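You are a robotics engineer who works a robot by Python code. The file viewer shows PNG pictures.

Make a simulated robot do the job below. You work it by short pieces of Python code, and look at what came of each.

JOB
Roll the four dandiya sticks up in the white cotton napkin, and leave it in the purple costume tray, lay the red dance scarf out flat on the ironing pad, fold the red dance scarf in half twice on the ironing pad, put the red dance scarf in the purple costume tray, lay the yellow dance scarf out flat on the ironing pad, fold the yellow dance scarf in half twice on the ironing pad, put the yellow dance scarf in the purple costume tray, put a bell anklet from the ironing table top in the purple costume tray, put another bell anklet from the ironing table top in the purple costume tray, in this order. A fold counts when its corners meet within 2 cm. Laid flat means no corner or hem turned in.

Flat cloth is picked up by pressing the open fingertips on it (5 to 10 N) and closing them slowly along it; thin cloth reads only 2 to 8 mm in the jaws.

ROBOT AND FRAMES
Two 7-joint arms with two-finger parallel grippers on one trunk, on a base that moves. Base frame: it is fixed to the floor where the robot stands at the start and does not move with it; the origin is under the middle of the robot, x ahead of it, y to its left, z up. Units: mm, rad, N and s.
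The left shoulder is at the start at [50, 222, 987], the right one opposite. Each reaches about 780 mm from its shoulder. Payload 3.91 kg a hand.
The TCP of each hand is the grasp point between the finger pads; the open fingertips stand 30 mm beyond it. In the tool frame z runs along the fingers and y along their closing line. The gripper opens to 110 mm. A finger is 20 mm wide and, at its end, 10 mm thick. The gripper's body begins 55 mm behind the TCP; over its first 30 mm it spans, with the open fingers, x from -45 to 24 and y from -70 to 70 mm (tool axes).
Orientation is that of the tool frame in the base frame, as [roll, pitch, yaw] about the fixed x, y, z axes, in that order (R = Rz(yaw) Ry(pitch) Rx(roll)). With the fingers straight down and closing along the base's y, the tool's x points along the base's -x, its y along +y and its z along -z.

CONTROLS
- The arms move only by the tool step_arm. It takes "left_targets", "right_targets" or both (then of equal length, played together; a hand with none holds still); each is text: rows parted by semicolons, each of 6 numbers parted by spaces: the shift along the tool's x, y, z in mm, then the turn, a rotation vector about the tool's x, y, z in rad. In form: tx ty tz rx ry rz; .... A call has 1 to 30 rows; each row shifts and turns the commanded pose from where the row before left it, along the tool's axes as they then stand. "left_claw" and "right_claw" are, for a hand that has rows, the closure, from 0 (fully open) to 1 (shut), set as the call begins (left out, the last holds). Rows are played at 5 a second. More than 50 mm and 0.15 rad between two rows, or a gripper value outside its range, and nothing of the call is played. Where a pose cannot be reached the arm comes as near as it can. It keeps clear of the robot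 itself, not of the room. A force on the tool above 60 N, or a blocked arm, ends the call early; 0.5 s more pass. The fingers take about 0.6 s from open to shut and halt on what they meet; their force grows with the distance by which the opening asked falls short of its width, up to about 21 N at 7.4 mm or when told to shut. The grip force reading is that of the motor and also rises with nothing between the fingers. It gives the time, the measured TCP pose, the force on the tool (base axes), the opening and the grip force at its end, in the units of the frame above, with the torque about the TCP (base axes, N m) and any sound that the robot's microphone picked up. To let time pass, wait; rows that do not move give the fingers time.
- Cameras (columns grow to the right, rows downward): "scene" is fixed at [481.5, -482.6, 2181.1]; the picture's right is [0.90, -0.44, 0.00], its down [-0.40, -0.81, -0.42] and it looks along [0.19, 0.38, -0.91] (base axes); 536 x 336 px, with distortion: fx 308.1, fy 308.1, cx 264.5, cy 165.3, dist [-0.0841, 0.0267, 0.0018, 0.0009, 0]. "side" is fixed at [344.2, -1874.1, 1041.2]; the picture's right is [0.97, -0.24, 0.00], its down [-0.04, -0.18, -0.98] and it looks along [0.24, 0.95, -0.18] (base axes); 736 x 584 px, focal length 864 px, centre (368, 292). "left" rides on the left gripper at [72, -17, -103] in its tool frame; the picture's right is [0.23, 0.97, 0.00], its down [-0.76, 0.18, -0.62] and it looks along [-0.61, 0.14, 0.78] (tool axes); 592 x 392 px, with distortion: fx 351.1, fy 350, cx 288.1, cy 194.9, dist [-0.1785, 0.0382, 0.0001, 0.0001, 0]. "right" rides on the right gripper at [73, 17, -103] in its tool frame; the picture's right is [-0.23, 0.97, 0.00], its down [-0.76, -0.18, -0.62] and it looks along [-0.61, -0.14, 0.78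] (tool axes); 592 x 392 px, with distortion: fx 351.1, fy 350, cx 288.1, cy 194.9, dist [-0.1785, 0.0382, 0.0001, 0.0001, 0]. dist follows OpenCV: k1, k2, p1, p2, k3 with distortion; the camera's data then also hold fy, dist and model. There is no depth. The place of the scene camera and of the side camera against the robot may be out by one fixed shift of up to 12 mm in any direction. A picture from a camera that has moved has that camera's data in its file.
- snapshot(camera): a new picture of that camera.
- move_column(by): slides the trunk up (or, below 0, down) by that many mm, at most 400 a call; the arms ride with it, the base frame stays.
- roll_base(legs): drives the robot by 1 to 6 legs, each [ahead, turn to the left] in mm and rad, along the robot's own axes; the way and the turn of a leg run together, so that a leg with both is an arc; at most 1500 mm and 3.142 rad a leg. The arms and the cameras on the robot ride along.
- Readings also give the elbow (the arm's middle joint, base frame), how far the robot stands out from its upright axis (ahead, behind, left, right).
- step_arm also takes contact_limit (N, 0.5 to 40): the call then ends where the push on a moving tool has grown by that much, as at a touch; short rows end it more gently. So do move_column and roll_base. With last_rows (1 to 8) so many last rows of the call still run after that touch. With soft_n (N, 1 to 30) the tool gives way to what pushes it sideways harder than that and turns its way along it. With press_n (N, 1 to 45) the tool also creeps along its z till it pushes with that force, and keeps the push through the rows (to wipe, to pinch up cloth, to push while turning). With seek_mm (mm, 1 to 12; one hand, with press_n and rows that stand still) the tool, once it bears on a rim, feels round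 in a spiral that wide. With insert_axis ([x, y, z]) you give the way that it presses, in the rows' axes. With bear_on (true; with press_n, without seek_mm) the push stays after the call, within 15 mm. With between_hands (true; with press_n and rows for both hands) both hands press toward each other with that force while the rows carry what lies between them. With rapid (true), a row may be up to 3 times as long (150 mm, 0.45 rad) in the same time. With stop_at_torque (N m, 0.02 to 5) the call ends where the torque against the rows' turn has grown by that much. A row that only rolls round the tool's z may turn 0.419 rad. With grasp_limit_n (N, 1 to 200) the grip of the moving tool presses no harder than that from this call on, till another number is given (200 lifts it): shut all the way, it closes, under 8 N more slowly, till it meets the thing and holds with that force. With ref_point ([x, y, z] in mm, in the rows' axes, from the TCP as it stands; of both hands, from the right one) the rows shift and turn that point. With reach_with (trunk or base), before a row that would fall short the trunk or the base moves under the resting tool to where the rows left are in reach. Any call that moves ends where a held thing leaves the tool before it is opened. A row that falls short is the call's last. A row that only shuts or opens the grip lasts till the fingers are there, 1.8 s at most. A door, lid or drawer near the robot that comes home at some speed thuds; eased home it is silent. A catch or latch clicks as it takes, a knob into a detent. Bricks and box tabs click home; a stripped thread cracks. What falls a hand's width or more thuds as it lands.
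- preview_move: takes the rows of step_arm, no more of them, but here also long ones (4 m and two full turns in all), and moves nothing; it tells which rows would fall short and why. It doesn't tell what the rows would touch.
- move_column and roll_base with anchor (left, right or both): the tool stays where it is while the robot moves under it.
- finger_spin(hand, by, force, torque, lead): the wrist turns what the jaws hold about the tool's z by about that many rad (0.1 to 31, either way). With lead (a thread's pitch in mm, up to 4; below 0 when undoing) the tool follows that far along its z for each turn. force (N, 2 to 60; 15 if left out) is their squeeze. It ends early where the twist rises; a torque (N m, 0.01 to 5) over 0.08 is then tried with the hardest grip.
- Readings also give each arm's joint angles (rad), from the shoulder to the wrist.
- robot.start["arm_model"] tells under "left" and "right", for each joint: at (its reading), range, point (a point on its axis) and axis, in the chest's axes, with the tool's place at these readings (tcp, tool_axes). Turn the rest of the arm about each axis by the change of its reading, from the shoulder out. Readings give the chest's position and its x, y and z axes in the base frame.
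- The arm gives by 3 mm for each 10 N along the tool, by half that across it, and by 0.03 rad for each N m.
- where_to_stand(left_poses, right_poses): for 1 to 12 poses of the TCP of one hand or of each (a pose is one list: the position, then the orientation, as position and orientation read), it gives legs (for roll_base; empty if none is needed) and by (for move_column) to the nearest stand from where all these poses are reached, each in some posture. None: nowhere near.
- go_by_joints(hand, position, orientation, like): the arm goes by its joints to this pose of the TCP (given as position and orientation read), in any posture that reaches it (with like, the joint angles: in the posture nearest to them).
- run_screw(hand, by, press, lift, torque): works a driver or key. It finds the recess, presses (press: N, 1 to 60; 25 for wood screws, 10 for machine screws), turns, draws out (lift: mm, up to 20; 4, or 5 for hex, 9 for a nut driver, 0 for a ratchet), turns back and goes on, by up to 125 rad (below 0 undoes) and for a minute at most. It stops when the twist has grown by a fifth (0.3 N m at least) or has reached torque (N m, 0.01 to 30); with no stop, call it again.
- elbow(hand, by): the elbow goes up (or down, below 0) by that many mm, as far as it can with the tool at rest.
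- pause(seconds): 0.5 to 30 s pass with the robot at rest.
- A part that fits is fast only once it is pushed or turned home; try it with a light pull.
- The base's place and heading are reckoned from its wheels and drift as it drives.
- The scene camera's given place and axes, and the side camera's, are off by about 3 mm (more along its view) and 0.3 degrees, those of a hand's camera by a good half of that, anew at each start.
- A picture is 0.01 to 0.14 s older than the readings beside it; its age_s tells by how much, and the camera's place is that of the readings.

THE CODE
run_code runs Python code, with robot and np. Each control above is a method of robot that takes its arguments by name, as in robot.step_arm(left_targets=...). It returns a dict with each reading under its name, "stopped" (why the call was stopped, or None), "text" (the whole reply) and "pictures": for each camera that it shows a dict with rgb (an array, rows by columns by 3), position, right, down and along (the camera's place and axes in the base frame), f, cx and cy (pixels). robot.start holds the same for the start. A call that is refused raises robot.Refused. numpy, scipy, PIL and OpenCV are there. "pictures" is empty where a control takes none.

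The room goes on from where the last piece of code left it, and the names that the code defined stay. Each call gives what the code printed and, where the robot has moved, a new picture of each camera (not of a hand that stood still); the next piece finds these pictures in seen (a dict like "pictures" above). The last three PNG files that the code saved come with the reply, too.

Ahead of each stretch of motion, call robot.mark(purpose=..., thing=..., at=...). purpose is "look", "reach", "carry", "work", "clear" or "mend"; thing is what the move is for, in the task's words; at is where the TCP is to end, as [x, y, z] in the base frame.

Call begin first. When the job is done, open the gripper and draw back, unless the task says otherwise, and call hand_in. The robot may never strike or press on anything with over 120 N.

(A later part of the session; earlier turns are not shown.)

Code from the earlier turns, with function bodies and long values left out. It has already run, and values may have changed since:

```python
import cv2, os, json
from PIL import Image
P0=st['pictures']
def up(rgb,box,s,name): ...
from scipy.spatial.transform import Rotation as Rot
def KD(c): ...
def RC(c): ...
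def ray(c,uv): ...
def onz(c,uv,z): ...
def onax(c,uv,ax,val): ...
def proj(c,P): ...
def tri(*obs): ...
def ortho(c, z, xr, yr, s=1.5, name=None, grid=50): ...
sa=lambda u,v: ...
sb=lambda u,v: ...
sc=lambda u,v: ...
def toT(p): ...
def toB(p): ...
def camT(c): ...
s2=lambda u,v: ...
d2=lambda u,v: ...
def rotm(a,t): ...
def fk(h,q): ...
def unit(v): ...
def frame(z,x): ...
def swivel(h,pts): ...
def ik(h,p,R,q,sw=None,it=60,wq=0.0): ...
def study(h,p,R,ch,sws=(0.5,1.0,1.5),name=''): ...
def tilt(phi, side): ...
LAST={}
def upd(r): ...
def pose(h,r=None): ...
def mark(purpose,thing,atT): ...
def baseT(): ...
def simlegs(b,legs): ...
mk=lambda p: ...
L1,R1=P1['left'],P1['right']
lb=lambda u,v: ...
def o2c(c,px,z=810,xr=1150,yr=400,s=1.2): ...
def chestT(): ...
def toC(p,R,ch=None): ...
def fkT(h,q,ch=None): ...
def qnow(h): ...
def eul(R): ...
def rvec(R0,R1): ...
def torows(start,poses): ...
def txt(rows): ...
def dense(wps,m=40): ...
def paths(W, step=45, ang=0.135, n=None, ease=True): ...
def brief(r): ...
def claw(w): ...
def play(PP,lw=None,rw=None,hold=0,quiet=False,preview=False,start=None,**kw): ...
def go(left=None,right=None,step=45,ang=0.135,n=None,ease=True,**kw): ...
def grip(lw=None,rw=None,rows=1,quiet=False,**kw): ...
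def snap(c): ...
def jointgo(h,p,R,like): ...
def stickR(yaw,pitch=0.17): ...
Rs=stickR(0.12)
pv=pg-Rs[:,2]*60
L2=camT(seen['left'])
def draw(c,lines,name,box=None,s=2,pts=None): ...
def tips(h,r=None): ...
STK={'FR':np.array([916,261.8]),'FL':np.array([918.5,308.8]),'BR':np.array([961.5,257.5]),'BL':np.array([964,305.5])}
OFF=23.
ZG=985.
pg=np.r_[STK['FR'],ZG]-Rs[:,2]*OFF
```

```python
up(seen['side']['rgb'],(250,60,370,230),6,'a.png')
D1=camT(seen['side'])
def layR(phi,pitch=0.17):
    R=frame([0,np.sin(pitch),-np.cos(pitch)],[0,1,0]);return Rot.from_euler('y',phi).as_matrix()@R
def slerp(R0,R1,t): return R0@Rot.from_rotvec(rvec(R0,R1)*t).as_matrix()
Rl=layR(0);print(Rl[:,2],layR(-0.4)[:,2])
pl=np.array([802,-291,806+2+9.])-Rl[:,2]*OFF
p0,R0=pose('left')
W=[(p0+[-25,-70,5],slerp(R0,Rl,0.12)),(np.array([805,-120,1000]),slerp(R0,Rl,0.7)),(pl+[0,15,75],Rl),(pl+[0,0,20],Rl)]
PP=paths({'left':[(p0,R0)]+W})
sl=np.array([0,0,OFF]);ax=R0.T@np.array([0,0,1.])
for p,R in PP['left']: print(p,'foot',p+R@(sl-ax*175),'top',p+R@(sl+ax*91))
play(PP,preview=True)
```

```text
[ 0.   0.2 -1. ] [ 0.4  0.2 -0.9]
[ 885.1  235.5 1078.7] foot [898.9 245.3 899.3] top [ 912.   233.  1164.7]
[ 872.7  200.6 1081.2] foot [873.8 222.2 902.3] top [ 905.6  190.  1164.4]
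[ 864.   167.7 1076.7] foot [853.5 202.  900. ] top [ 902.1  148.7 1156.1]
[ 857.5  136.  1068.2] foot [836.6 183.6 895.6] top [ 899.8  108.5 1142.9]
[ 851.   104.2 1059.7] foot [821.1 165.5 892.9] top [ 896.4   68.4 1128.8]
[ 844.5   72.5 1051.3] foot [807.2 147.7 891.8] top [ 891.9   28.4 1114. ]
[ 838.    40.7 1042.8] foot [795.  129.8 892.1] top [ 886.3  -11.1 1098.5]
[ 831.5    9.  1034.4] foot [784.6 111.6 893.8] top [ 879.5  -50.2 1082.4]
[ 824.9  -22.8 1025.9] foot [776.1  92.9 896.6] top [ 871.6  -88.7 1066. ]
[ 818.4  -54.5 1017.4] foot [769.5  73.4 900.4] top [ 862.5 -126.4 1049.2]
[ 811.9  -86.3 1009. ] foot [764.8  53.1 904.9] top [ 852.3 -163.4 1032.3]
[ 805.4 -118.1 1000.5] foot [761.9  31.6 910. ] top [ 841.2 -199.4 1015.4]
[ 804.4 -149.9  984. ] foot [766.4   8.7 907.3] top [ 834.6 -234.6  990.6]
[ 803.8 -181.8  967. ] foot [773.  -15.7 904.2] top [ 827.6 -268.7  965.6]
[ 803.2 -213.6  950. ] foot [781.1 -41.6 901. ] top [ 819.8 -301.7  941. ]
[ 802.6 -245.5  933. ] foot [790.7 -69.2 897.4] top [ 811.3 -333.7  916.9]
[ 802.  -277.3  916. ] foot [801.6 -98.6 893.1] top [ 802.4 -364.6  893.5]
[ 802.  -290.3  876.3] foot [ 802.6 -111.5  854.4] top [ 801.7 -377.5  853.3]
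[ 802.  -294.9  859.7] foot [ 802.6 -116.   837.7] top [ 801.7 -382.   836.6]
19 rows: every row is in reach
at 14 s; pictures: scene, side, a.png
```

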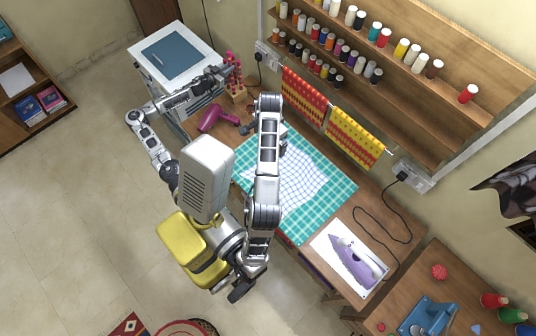

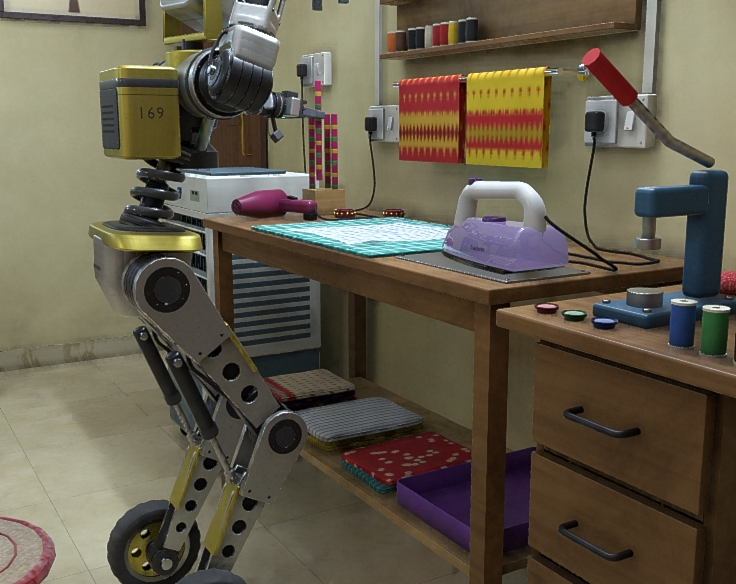

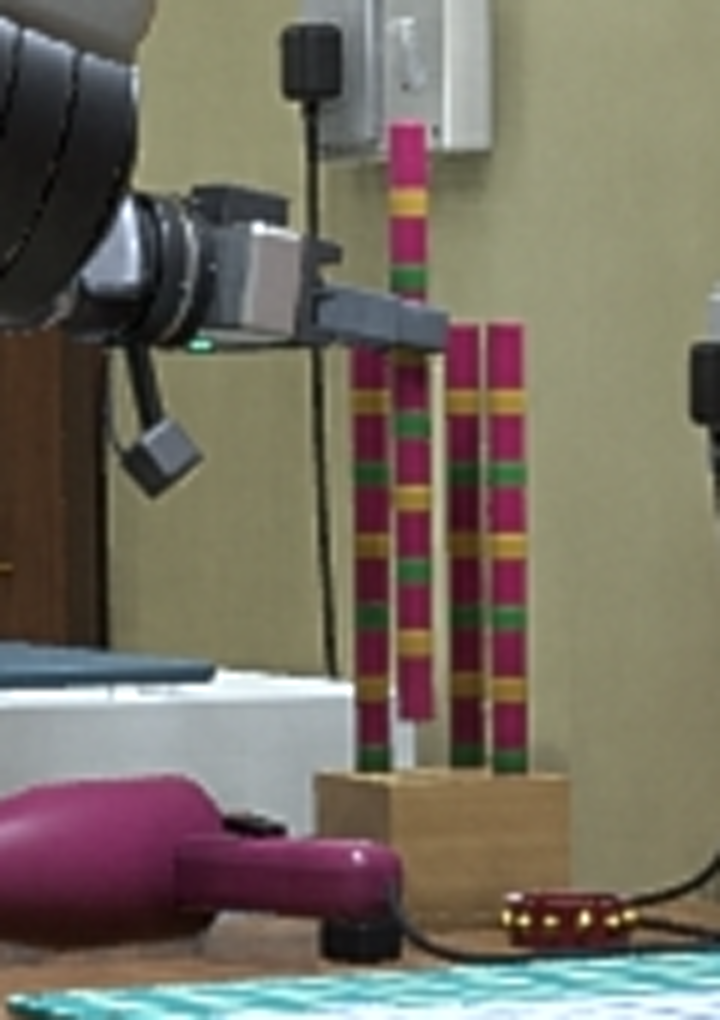

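```python
r=play(PP)
```

```text
t=17.9 stop=None
 l p[ 803.7 -293.7  855.9] z[0.0, 0.18, -0.98] x[-0.01, 0.98, 0.18] F[ 0.6 -0.7  1.8] w16.8 g21.2 q[1.58, -0.03, -1.85, 1.2, 1.62, -1.48, -0.32] el[ 692.8  -69.6 1113. ]
 r p[ 682.7 -246.9 1314. ] z[0.0, -0.0, -1.0] x[-1.0, 0.02, -0.0] F[-1.7  0.1 -0.4] w110.0 g0.0 q[2.83, -0.12, -2.27, 0.94, -0.18, 1.9, -2.34] el[ 490.8 -431.1 1391. ]
 chest z 1116 left joints allow a turn about the tool's z of: [2.618, -3.316]
at 18 s; pictures: scene, left, side
```

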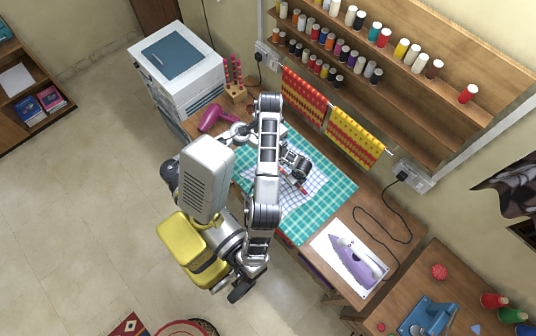

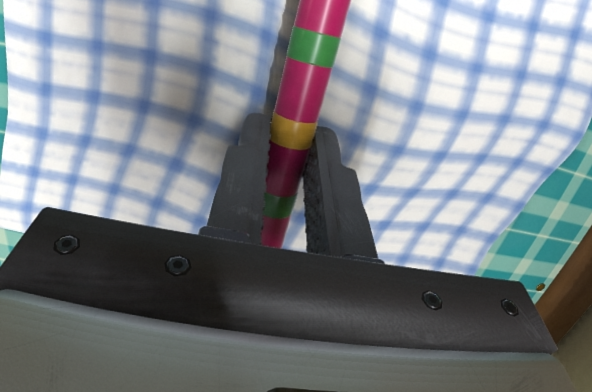

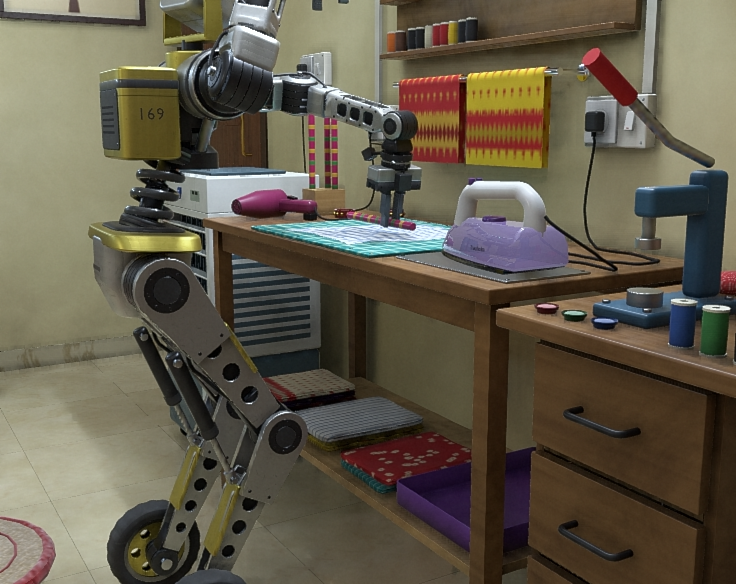

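```python
CMD={h:pose(h) for h in('left','right')}
def play(PP,lw=None,rw=None,hold=0,quiet=False,preview=False,blend=0.4,**kw):
    R_={h:torows(CMD[h],p)+[np.zeros(6)]*hold for h,p in PP.items()}
    N=len(next(iter(R_.values())))
    if preview:
        r=robot.preview_move(**{h+'_targets':txt(x[:30]) for h,x in R_.items()});print(N,'rows:',r['text']);return r
    k=int(np.ceil(N/30));m=int(np.ceil(N/k))
    for i in range(0,N,m):
        a={h+'_targets':txt(x[i:i+m]) for h,x in R_.items()}
        if lw is not None:a['left_claw']=claw(lw)
        if rw is not None:a['right_claw']=claw(rw)
        r=upd(robot.step_arm(**a,**kw))
        if r['stopped']:break
    for h,p in PP.items():
        pm,Rm=pose(h);pc,Rc=p[-1];pc=np.array(pc,float)
        e=np.linalg.norm(pm-pc);ea=np.linalg.norm(rvec(Rc,Rm))
        if r['stopped'] or e>6 or ea>0.03 or 'press_n' in kw:
            CMD[h]=(pm,Rm)
            if not r['stopped'] and 'press_n' not in kw: print('!!',h,'off by',pm-pc,round(ea,3))
        else: CMD[h]=(pc+(pm-pc)*blend,slerp(Rc,Rm,blend))
    if not quiet or r['stopped']: brief(r)
    return r
def go(left=None,right=None,step=45,ang=0.135,n=None,ease=True,**kw):
    W={h:[CMD[h]]+list(w) for h,w in(('left',left),('right',right)) if w is not None}
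    return play(paths(W,step,ang,n,ease),**kw)
def sync():
    for h in CMD: CMD[h]=pose(h)
R2=snap('right')
a=ortho(R2,833,(650,1000),(-480,0),s=2.2,name='a.png')
up(seen['side']['rgb'],(320,150,450,260),8,'b.png')
```

```text
at 18 s; pictures: a.png, b.png
```

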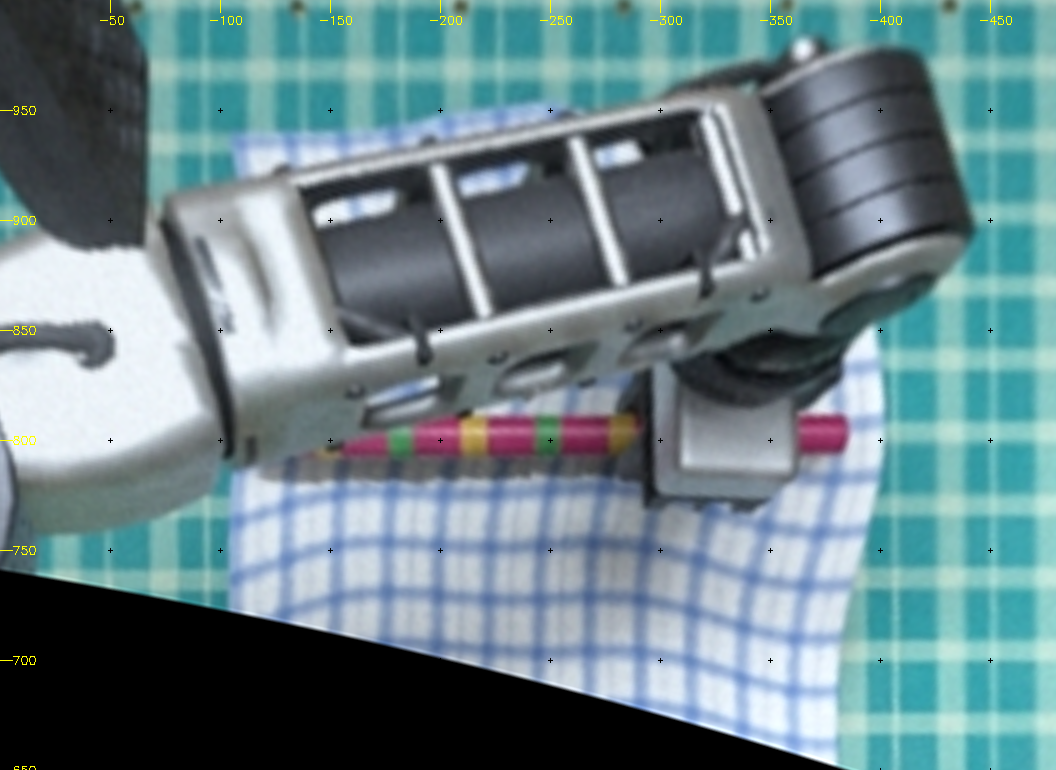

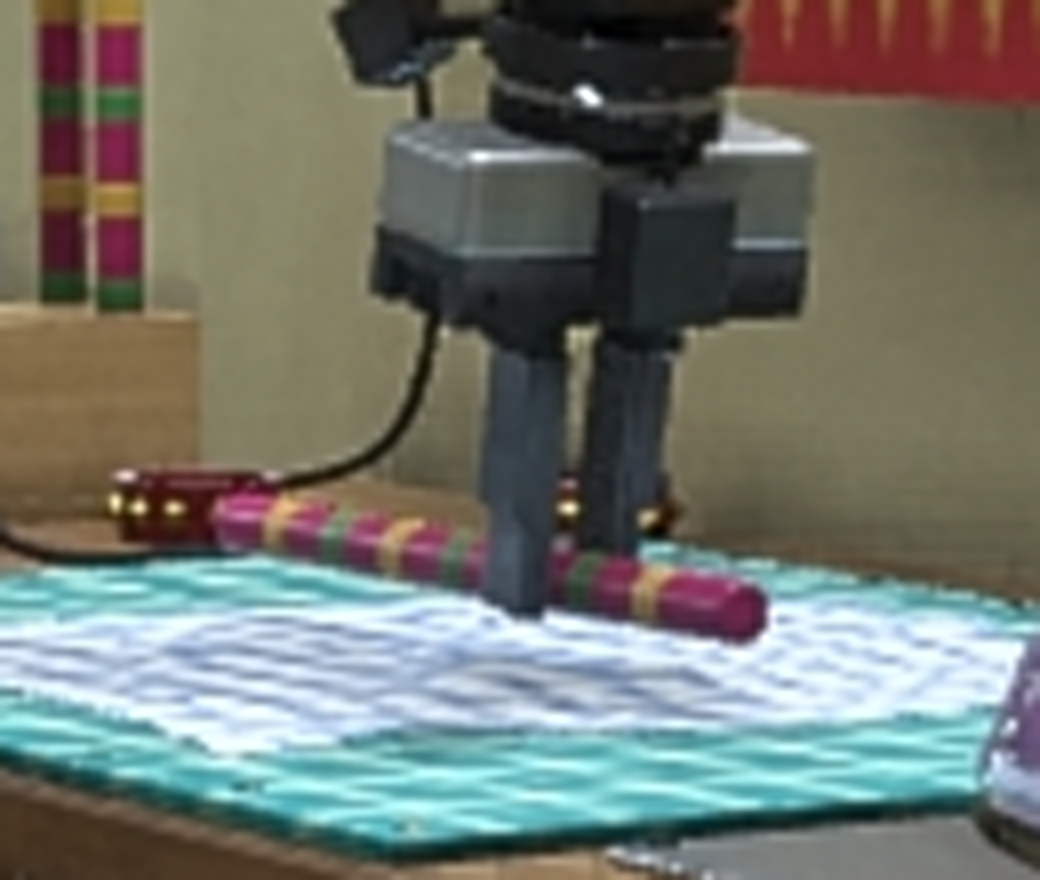

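```python
pl=np.array([802,-292,804+9.])-Rl[:,2]*OFF
r=go(left=[(pl+[0,0,-4],Rl)],step=4,ease=False,contact_limit=5)
p,R=pose('left');print('stick centre',p+R[:,2]*OFF,'tips',np.array(tips('left'))[:,2])
```

```text
t=19.8 stop=stopped in row 7 (left hand): the force on the tool changed by as much as was asked; the commanded pose now lies on the row's line, as far along as the tool got
 l p[ 803.4 -294.8  839.9] z[0.0, 0.17, -0.98] x[0.0, 0.98, 0.17] F[-0.5  0.1  1.6] w16.8 g20.8 q[1.56, -0.05, -1.88, 1.18, 1.62, -1.44, -0.33] el[ 692.5  -73.7 1107. ]
 r p[ 682.6 -247.1 1314.1] z[0.0, -0.0, -1.0] x[-1.0, 0.02, -0.0] F[-1.3 -0.6 -0.4] w110.0 g0.0 q[2.83, -0.11, -2.27, 0.95, -0.18, 1.9, -2.34] el[ 490.8 -431.1 1392. ]
 chest z 1117 left joints allow a turn about the tool's z of: [2.618, -3.316] | stopped in row 7 (left hand): the force on the tool changed by as much as was asked; the commanded pose now lies on the row's line, as far along as the tool got
stick centre [ 803.5 -290.9  817.2] tips [808.6 808.6 812.1 812.1]
at 20 s; pictures: scene, left, side
```

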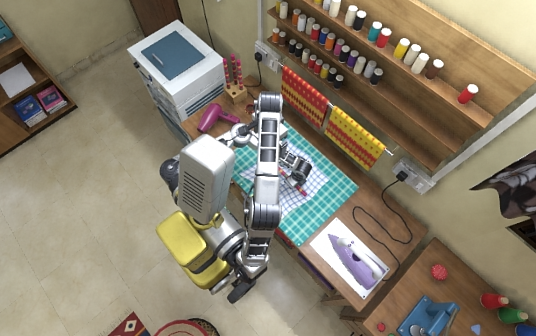

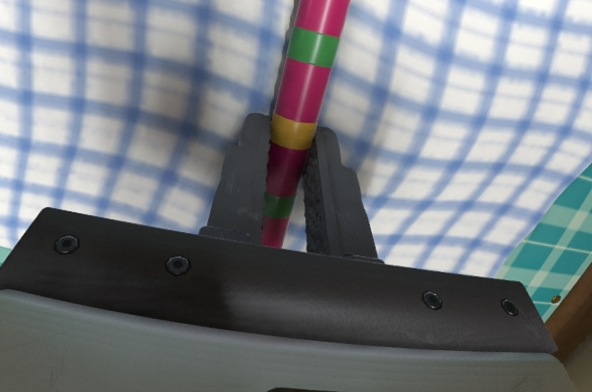

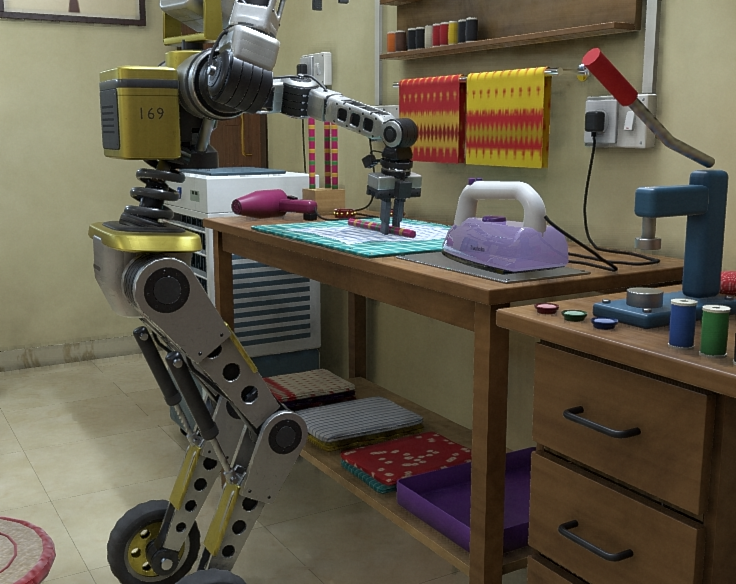

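```python
def handpts(h,w):
    P=[]
    for s in(-1,1):
        for x in(-10,10):
            for y,z in((0,30),(10,27),(11,12),(16,10),(20,-30),(22,-55),(0,0),(0,-30)): P.append([x,s*(w/2+y),z])
    for x in(-24,24):
        for y in np.linspace(-70,70,5):
            for z in(-55,-80,-105):P.append([x,y,z])
    for y in(-22,22):
        for z in(-55,-105):P.append([-45,y,z])
    for a in np.arange(8)*np.pi/4:
        for z in(-130,-190,-230):P.append([45*np.cos(a),45*np.sin(a),z])
    cy=-17 if h=='left' else 17
    for x,z in((58,-100),(82,-82),(100,-106),(76,-124)):
        for y in(-22,22):P.append([x,cy+y,z])
    return np.array(P,float)
OBS={'table':((600,-890,720),(1110,355,807)),'dryer':((650,205,800),(830,310,880)),'dryerh':((780,115,800),(860,240,862)),'block':((890,235,800),(990,335,872)),
 'wall':((1108,-1500,0),(1300,800,2000)),'wshelf':((1030,-720,1218),(1110,160,1900)),'iron':((650,-865,800),(800,-565,900)),'ironh':((690,-860,800),(770,-600,985)),'cooler':((620,400,0),(1080,800,950)),
 'rail':((1034,-550,1146),(1110,85,1166)),'socket':((1060,85,1005),(1110,250,1105)),'socketR':((1060,-735,1005),(1110,-570,1105)),'legR':((620,-870,0),(672,-815,800)),'shelf':((635,-860,275),(1080,330,300)),'desk':((575,-1800,0),(1110,-915,780))}
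def bdist(P,b):
    lo,hi=np.array(b[0]),np.array(b[1]);d=np.maximum(lo-P,P-hi);return np.linalg.norm(np.maximum(d,0),axis=1)+np.minimum(d.max(1),0)
def clear(PP,w=30,extra={},lim=40):
    for h,ps in PP.items():
        H=handpts(h,w);res={}
        for i,(p,R) in enumerate(ps):
            P=H@R.T+p
            for n,b in {**OBS,**extra}.items():
                d=bdist(P,b).min()
                if d<res.get(n,(lim,))[0]:res[n]=(round(d),i)
        print(h,len(ps),'rows, near:',res)
    if len(PP)==2:
        print('hands apart',min(np.linalg.norm((handpts('left',w)@a[1].T+a[0])[:,None]-(handpts('right',w)@b[1].T+b[0])[None],axis=2).min() for a,b in zip(PP['left'],PP['right'])).round())
def plan(left=None,right=None,step=45,ang=0.135,n=None,ease=True):
    return paths({h:[CMD[h]]+list(w) for h,w in(('left',left),('right',right)) if w is not None},step,ang,n,ease)
def stickobs(names): return {n:((STK[n][0]-9,STK[n][1]-9,800),(STK[n][0]+9,STK[n][1]+9,1077)) for n in names}
def to_stick(n,yaw=0.12):
    Rs=stickR(yaw);pg=np.r_[STK[n],ZG]-Rs[:,2]*OFF;p0,R0=CMD['left']
    back=min(pg[0],893)-45
    pv=pg-Rs[:,2]*((pg[0]-back)/Rs[0,2])
    return pg,Rs,[(p0-R0[:,2]*35,R0),(np.array([795,-130,965]),slerp(R0,Rs,0.3)),(pv+[-22,-45,15],slerp(R0,Rs,0.92)),(pv,Rs),(pg,Rs)]
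mark('clear','dandiya stick',CMD['left'][0]+[0,0,35])
grip(lw=27,quiet=True)
pg,Rs,W=to_stick('FL')
PP=plan(left=W);clear(PP,34,stickobs(['BR','BL']))
```

```text
left 19 rows, near: {'table': (30, 0), 'dryer': (28, 18), 'cooler': (40, 18), 'BR': (30, 18), 'BL': (26, 18)}
at 20 s; pictures: scene, left, side
```

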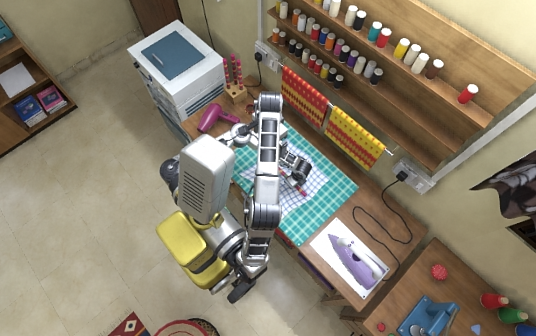

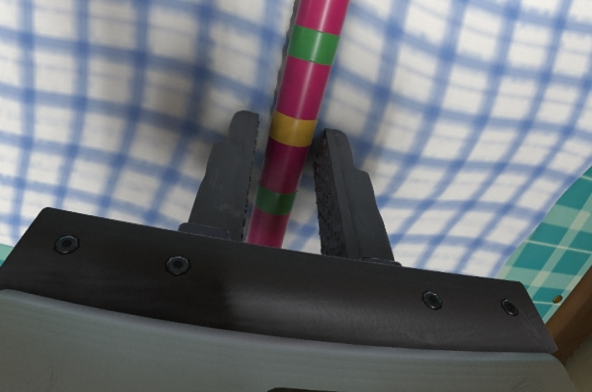

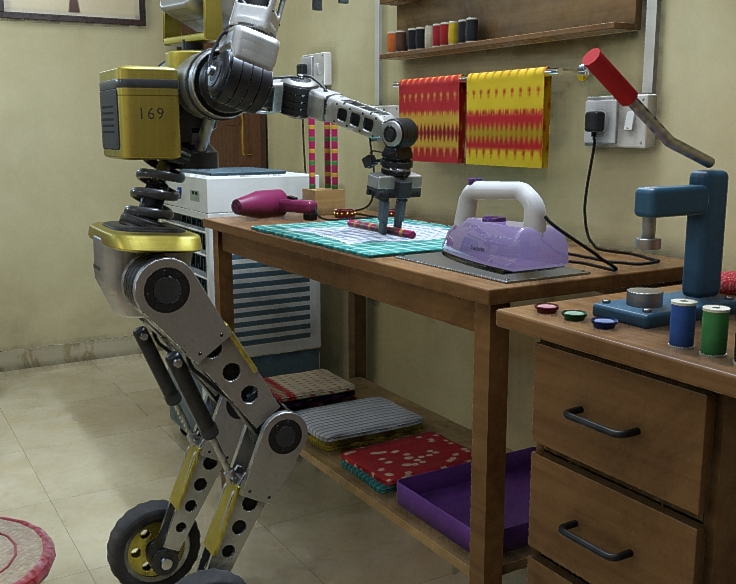

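```python
def fetch(n,rest,yaw=0.12):
    pg,Rs,W=to_stick(n,yaw)
    PP=plan(left=W[:-1]);clear(PP,34,stickobs(rest+[n]))
    mark('reach','dandiya stick',pg)
    r=play(PP,lw=33,quiet=True,blend=0.8)
    if r['stopped']:return
    r=go(left=W[-1:],step=32,quiet=True)
    if r['stopped']:return
    print('at',pose('left')[0],'want',pg)
    r=grip(lw=0,quiet=True);print('width',r['left_width'])
    if not 14<r['left_width']<20:return
    mark('carry','dandiya stick',(785,-295,840))
    r=go(left=[(pg+[0,0,85],Rs)],step=30)
    return pg,Rs
pg,Rs=fetch('FL',['BR','BL'])
R3=snap('right');ortho(R3,817,(650,1000),(-480,0),s=2.2,name='a.png');
```

```text
left 18 rows, near: {'table': (30, 0), 'FL': (31, 17), 'dryer': (37, 17)}
at [896.8 305.9 988.5] want [896.  306.1 988.9]
width 16.8
t=28.1 stop=None
 l p[ 896.4  306.4 1073.8] z[0.98, 0.12, -0.17] x[-0.17, -0.02, -0.98] F[-0.3  0.4 -1.7] w16.8 g20.9 q[2.48, 1.58, -2.51, 1.55, 0.87, -0.19, 0.71] el[ 422.4  263.9 1114. ]
 r p[ 682.7 -246.8 1313.9] z[-0.0, -0.0, -1.0] x[-1.0, 0.02, 0.0] F[-2.5 -0.3 -0.7] w110.0 g0.0 q[2.83, -0.11, -2.27, 0.95, -0.18, 1.9, -2.34] el[ 490.8 -431.1 1392. ]
 chest z 1117 left joints allow a turn about the tool's z of: [3.665, -2.269]
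at 28 s; pictures: scene, left, side, a.png
```

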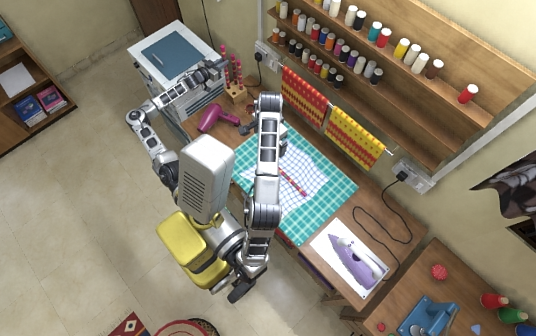

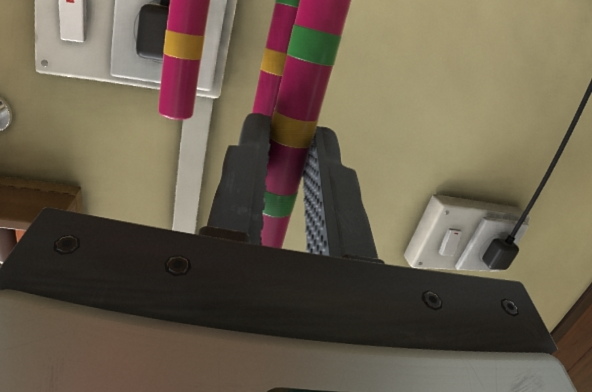

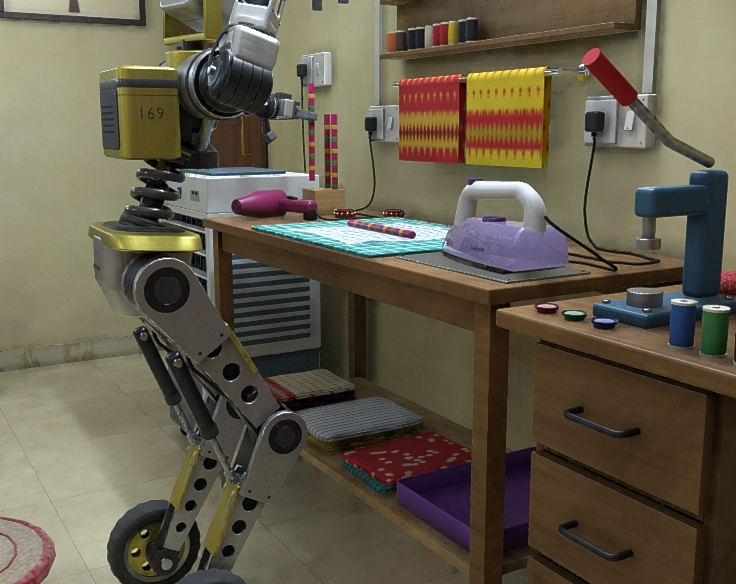

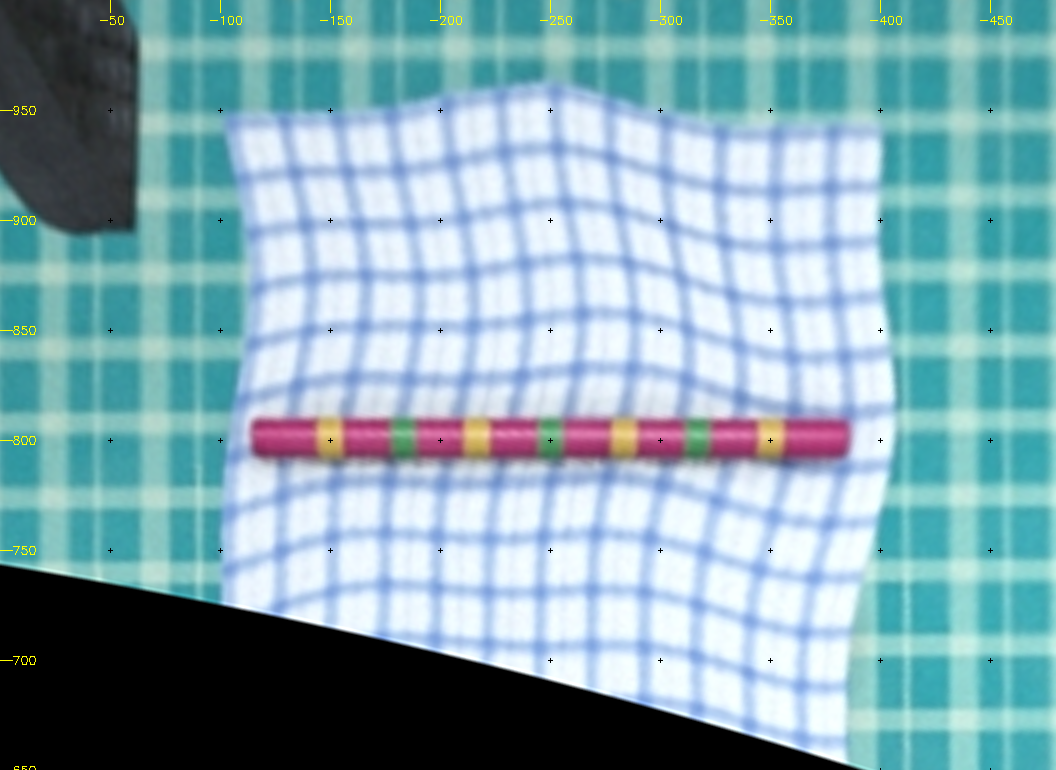

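```python
def carry_plan(u,zc=817.,v=-292.5,phi=0):
    Rl=layR(phi);pl=np.array([u,v,zc])-Rl[:,2]*OFF;p0,R0=CMD['left']
    W=[(np.array([min(p0[0],896)-28,p0[1]-65,p0[2]+6]),slerp(R0,Rl,0.1)),(np.array([u+15,-120,1000]),slerp(R0,Rl,0.7)),(pl+[0,15,75],Rl),(pl+[0,0,22],Rl)]
    return pl,Rl,plan(left=W)
def stickclear(PP,Rs,rest):
    ax=Rs.T@np.array([0,0,1.]);res={}
    for p,R in PP['left']:
        P=np.array([p+R@(np.array([0,0,OFF])+ax*t) for t in np.linspace(-180,92,30)])
        for n,b in {**OBS,**stickobs(rest)}.items():
            d=bdist(P,b).min()-9
            if d<res.get(n,30):res[n]=round(d)
    print('stick near',res)
pl,Rl,PP=carry_plan(770)
clear(PP,17,stickobs(['BR','BL']));stickclear(PP,Rs,['BR','BL']);r=play(PP,preview=True)
if 'every row' in r['text']:
    play(PP,blend=0.8)
    go(left=[(pl+[0,0,0.5],Rl)],step=10,ease=False)
```

```text
left 19 rows, near: {'BR': (36, 0), 'BL': (39, 0), 'table': (23, 18)}
stick near {'block': 11, 'dryer': -2, 'dryerh': 13, 'table': 23}
19 rows: every row is in reach
t=32.4 stop=None
 l p[ 769.6 -296.4  862.9] z[-0.0, 0.17, -0.99] x[0.0, 0.99, 0.17] F[0.4 2.2 0.5] w16.8 g20.8 q[1.74, -0.05, -2.02, 1.36, 1.81, -1.33, -0.22] el[ 689.7  -72.9 1158. ]
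 r p[ 682.7 -247.  1314.1] z[0.0, -0.0, -1.0] x[-1.0, 0.02, -0.0] F[-1.8 -0.4 -1.4] w110.0 g0.0 q[2.83, -0.12, -2.28, 0.94, -0.18, 1.9, -2.34] el[ 490.8 -431.1 1392. ]
 chest z 1116 left joints allow a turn about the tool's z of: [2.793, -3.491]
t=33.2 stop=None
 l p[ 769.5 -296.1  839.9] z[-0.0, 0.17, -0.99] x[0.0, 0.99, 0.17] F[-0.4  0.2  1.6] w16.8 g21.3 q[1.69, -0.06, -2.04, 1.34, 1.78, -1.31, -0.22] el[ 691.   -75.4 1143. ]
 r p[ 682.9 -247.  1313.9] z[0.0, -0.0, -1.0] x[-1.0, 0.02, -0.0] F[-1.7 -0.3 -1.4] w110.0 g0.0 q[2.83, -0.12, -2.28, 0.94, -0.18, 1.9, -2.34] el[ 490.8 -431.1 1392. ]
 chest z 1116 left joints allow a turn about the tool's z of: [2.793, -3.491]
at 33 s; pictures: scene, left, side
```

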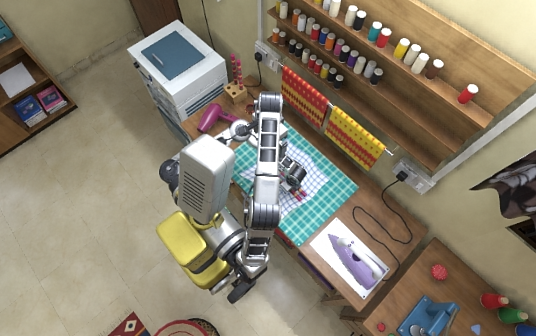

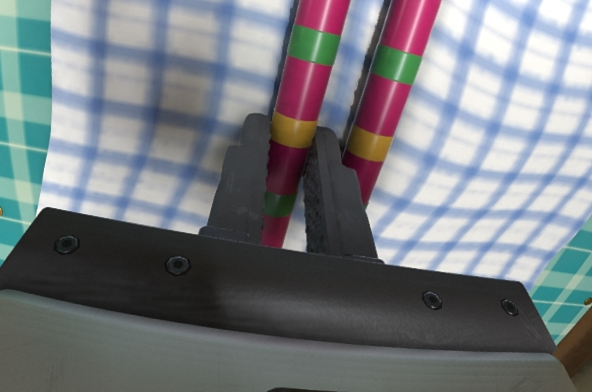

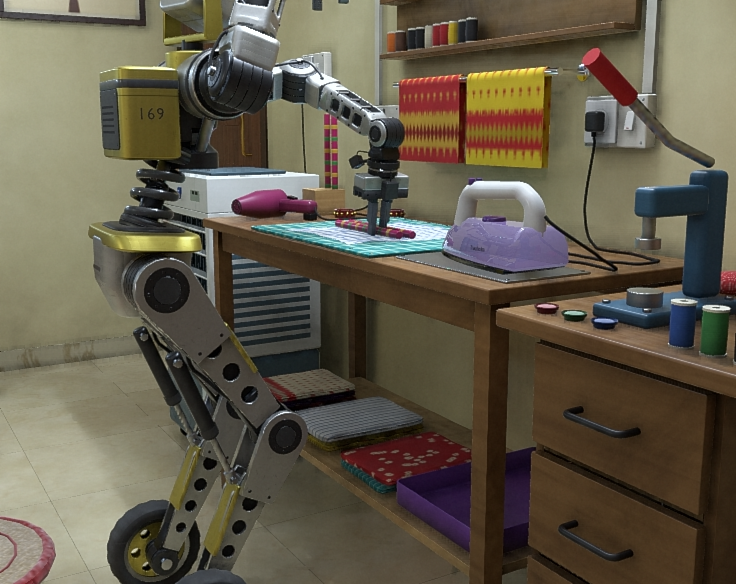

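```python
def cmpimg(a,b,box,s,name):
    x0,y0,x1,y1=box;im=np.hstack([a[y0:y1,x0:x1],b[y0:y1,x0:x1]]);Image.fromarray(cv2.resize(im,None,fx=s,fy=s,interpolation=cv2.INTER_CUBIC)).save(name)
cmpimg(P0['side']['rgb'],seen['side']['rgb'],(220,170,350,235),5,'b.png')
def release_and_rise(w=23):
    mark('clear','dandiya stick',CMD['left'][0]+[0,0,35])
    grip(lw=w,quiet=True)
release_and_rise()
def fetch(n,rest,yaw=0.12,rise=True):
    pg,Rs,W=to_stick(n,yaw)
    if rise: go(left=W[:1],step=40,quiet=True)
    PP=plan(left=W[1:-1]);clear(PP,34,stickobs(rest+[n]))
    mark('reach','dandiya stick',pg)
    r=play(PP,lw=33,quiet=True,blend=0.8)
    if r['stopped']:return
    r=go(left=W[-1:],step=35,quiet=True)
    if r['stopped']:return
    print('at',pose('left')[0],'want',pg)
    r=grip(lw=0,quiet=True);print('width',r['left_width'])
    if not 14<r['left_width']<20:return
    mark('carry','dandiya stick',(760,-295,840))
    r=go(left=[(pg+[0,0,95],Rs)],step=32)
    return pg,Rs
pg,Rs=fetch('BR',['BL'])
R3=snap('right');ortho(R3,817,(650,1000),(-480,0),s=2.2,name='a.png');
```

```text
left 18 rows, near: {}
at [939.  254.6 989.6] want [939.  254.8 988.9]
width 16.8
t=41.6 stop=None
 l p[ 938.7  255.6 1083.8] z[0.98, 0.11, -0.17] x[-0.16, -0.02, -0.99] F[-0.5 -0.3 -0.4] w16.8 g21.0 q[2.3, 1.38, -2.43, 1.56, 0.26, -0.26, 1.49] el[ 467.3  253.7 1152. ]
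 r p[ 682.8 -246.8 1313.9] z[-0.0, -0.0, -1.0] x[-1.0, 0.02, 0.0] F[-2.  -0.5 -0.4] w110.0 g0.0 q[2.83, -0.12, -2.28, 0.95, -0.18, 1.9, -2.34] el[ 490.8 -431.1 1393. ]
 chest z 1117 left joints allow a turn about the tool's z of: [4.538, -1.92]
at 42 s; pictures: scene, left, side, b.png, a.png
```

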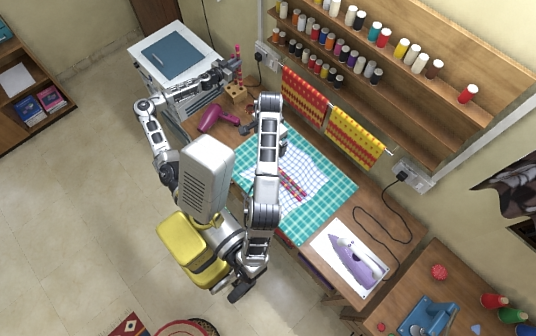

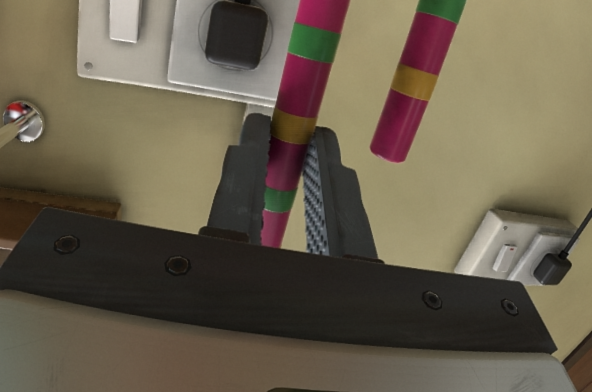

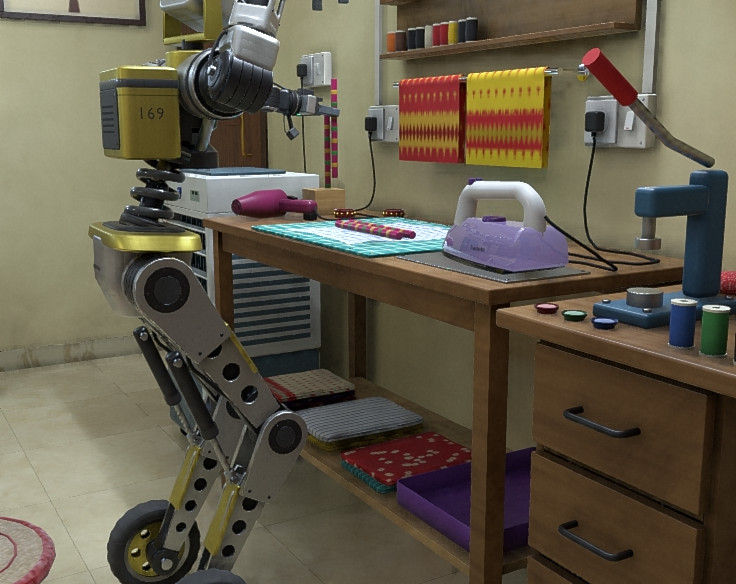

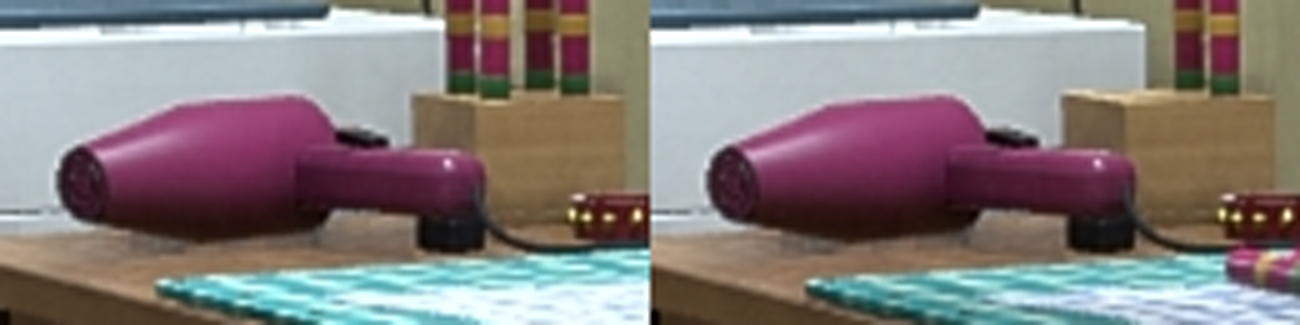

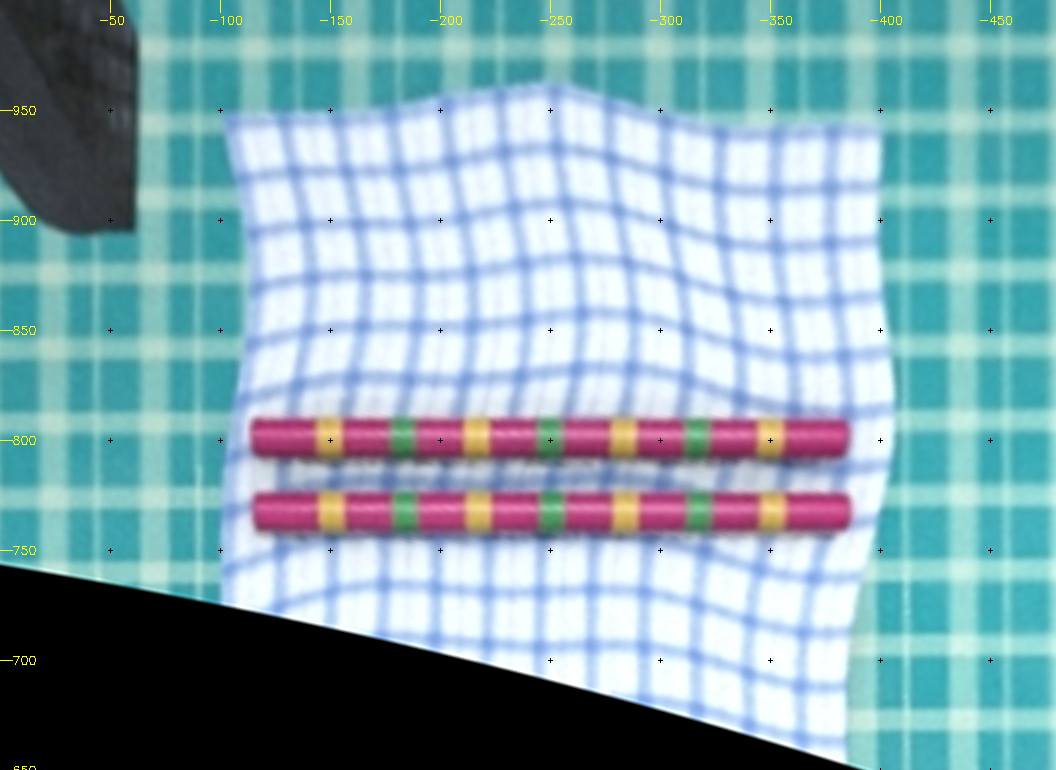

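```python
def carry_plan(u,zc=817.,v=-292.5,phi=0):
    Rl=layR(phi);pl=np.array([u,v,zc])-Rl[:,2]*OFF;p0,R0=CMD['left']
    W=[(np.array([p0[0]-25,p0[1]-70,p0[2]+8]),slerp(R0,Rl,0.1)),(np.array([u+15,-120,1015]),slerp(R0,Rl,0.7)),(pl+[0,15,75],Rl),(pl+[0,0,22],Rl)]
    return pl,Rl,plan(left=W)
def stickclear(PP,Rs,rest):
    ax=Rs.T@np.array([0,0,1.]);res={}
    for p,R in PP['left']:
        P=np.array([p+R@(np.array([0,0,OFF])+ax*t) for t in np.linspace(-180,92,30)])
        for n,b in {**OBS,**stickobs(rest)}.items():
            d=bdist(P,b).min()-9
            if d<res.get(n,30):res[n]=round(d)
    print('stick near',res);return min(res.values())
pl,Rl,PP=carry_plan(835.5)
clear(PP,17,stickobs(['BL']));m=stickclear(PP,Rs,['BL']);r=play(PP,preview=True)
if 'every row' in r['text'] and m>10:
    play(PP,blend=0.8,quiet=True)
    go(left=[(pl+[0,0,0.5],Rl)],step=11,ease=False)
    release_and_rise()
```

```text
left 19 rows, near: {'table': (23, 18)}
stick near {'block': 21, 'dryerh': 26, 'table': 23}
19 rows: every row is in reach
t=46.7 stop=None
 l p[ 835.7 -296.1  841. ] z[0.0, 0.17, -0.99] x[-0.01, 0.99, 0.17] F[-0.7 -0.9  2.3] w16.8 g21.0 q[1.65, -0.15, -2.09, 0.98, 1.87, -1.33, -0.48] el[ 687.2 -102.4 1130. ]
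 r p[ 682.6 -246.9 1314.1] z[0.0, -0.0, -1.0] x[-1.0, 0.02, -0.0] F[-1.7 -0.  -1.2] w110.0 g0.1 q[2.83, -0.12, -2.28, 0.95, -0.18, 1.9, -2.34] el[ 490.8 -431.1 1392. ]
 chest z 1117 left joints allow a turn about the tool's z of: [2.443, -3.665]
at 47 s; pictures: scene, left, side
```

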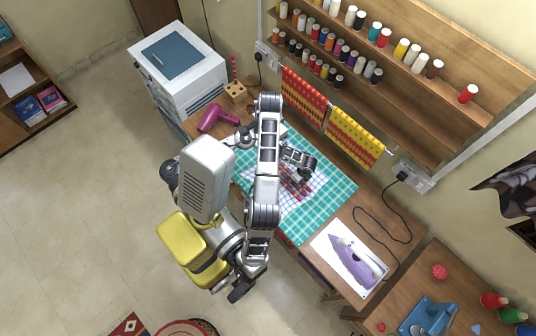

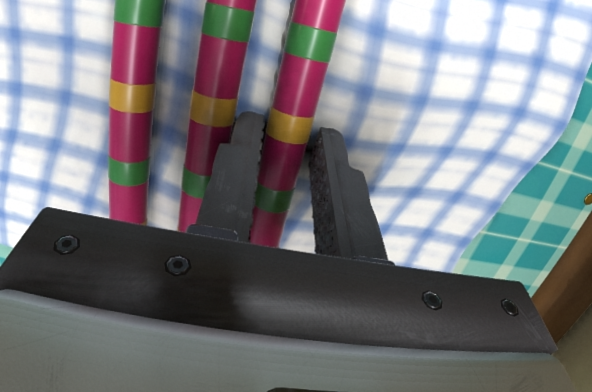

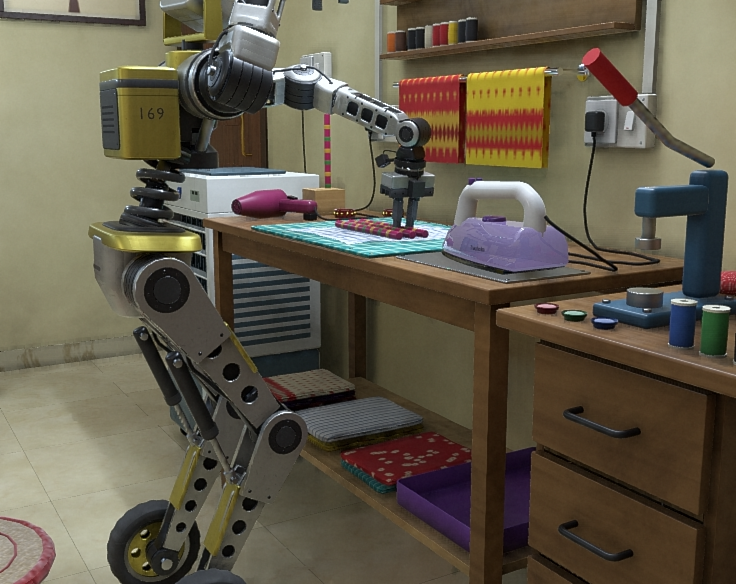

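```python
Rv=tilt(0,1)
p0,R0=CMD['left']
go(left=[(p0+[0,3,28],R0)],ease=False,quiet=True)
mark('work','dandiya sticks',(803,-250,841.5))
go(left=[(np.array([803,-262,872]),slerp(R0,Rv,0.7)),(np.array([803,-250,866]),Rv),(np.array([803,-250,841.5]),Rv)],lw=99,step=22,quiet=True)
r=grip(lw=54,rows=4,grasp_limit_n=3)
```

```text
t=53.2 stop=None
 l p[ 802.9 -249.5  841.6] z[0.0, 0.0, -1.0] x[-0.0, 1.0, 0.0] F[ 0.9 -0.6  2.3] w53.6 g1.0 q[1.72, 0.16, -2.08, 1.44, 1.8, -1.13, -0.35] el[ 693.   -12.4 1152. ]
 r p[ 682.7 -247.  1314. ] z[0.0, -0.0, -1.0] x[-1.0, 0.02, -0.0] F[-1.8 -0.3 -1.3] w110.0 g0.1 q[2.83, -0.11, -2.28, 0.95, -0.18, 1.9, -2.34] el[ 489.8 -430.9 1393. ]
 chest z 1118 left joints allow a turn about the tool's z of: [2.618, -3.491]
at 53 s; pictures: scene, left, side
```

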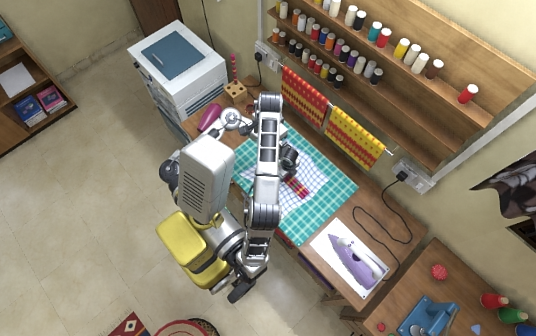

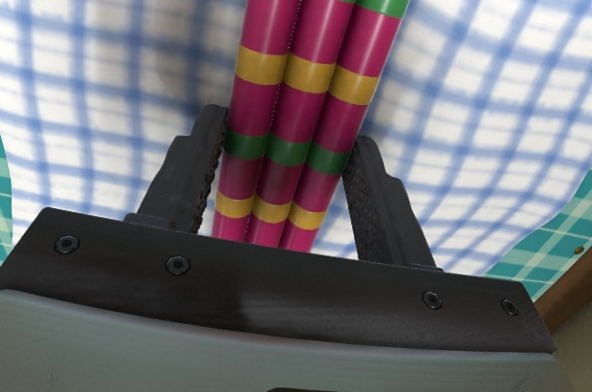

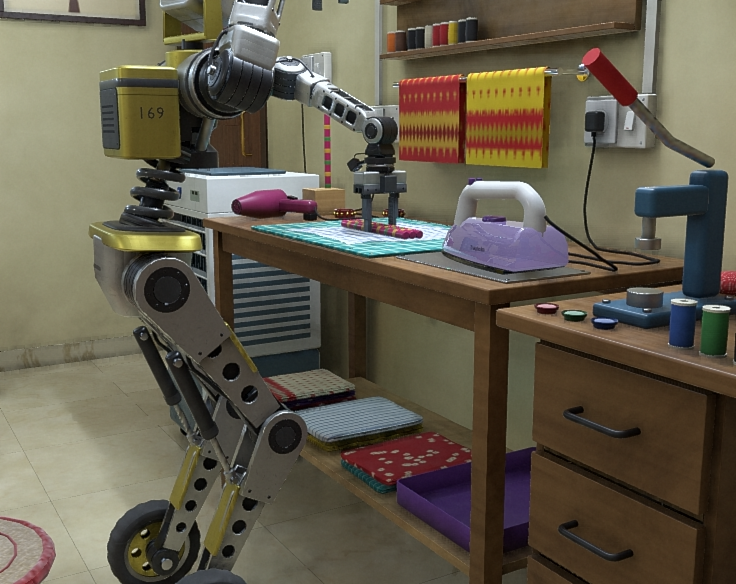

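```python
mark('clear','dandiya sticks',CMD['left'][0]+[0,0,35])
grip(lw=63,quiet=True,grasp_limit_n=200)
pg,Rs=fetch('BL',[])
R3=snap('right');ortho(R3,817,(650,1000),(-480,0),s=2.2,name='a.png');
```

```text
left 17 rows, near: {}
at [941.8 302.4 989.6] want [941.5 302.8 988.9]
width 16.8
t=61.7 stop=None
 l p[ 941.6  302.6 1083.4] z[0.98, 0.12, -0.17] x[-0.17, -0.02, -0.99] F[-1.1 -0.2 -2.2] w16.8 g21.4 q[2.38, 1.33, -2.58, 1.39, 0.06, -0.09, 1.74] el[ 472.8  251.1 1163. ]
 r p[ 682.7 -247.1 1314. ] z[0.0, -0.0, -1.0] x[-1.0, 0.02, -0.0] F[-1.7 -0.  -0.6] w110.0 g0.1 q[2.83, -0.12, -2.28, 0.95, -0.18, 1.9, -2.34] el[ 490.8 -431.1 1392. ]
 chest z 1116 left joints allow a turn about the tool's z of: [4.712, -2.269]
at 62 s; pictures: scene, left, side, a.png
```

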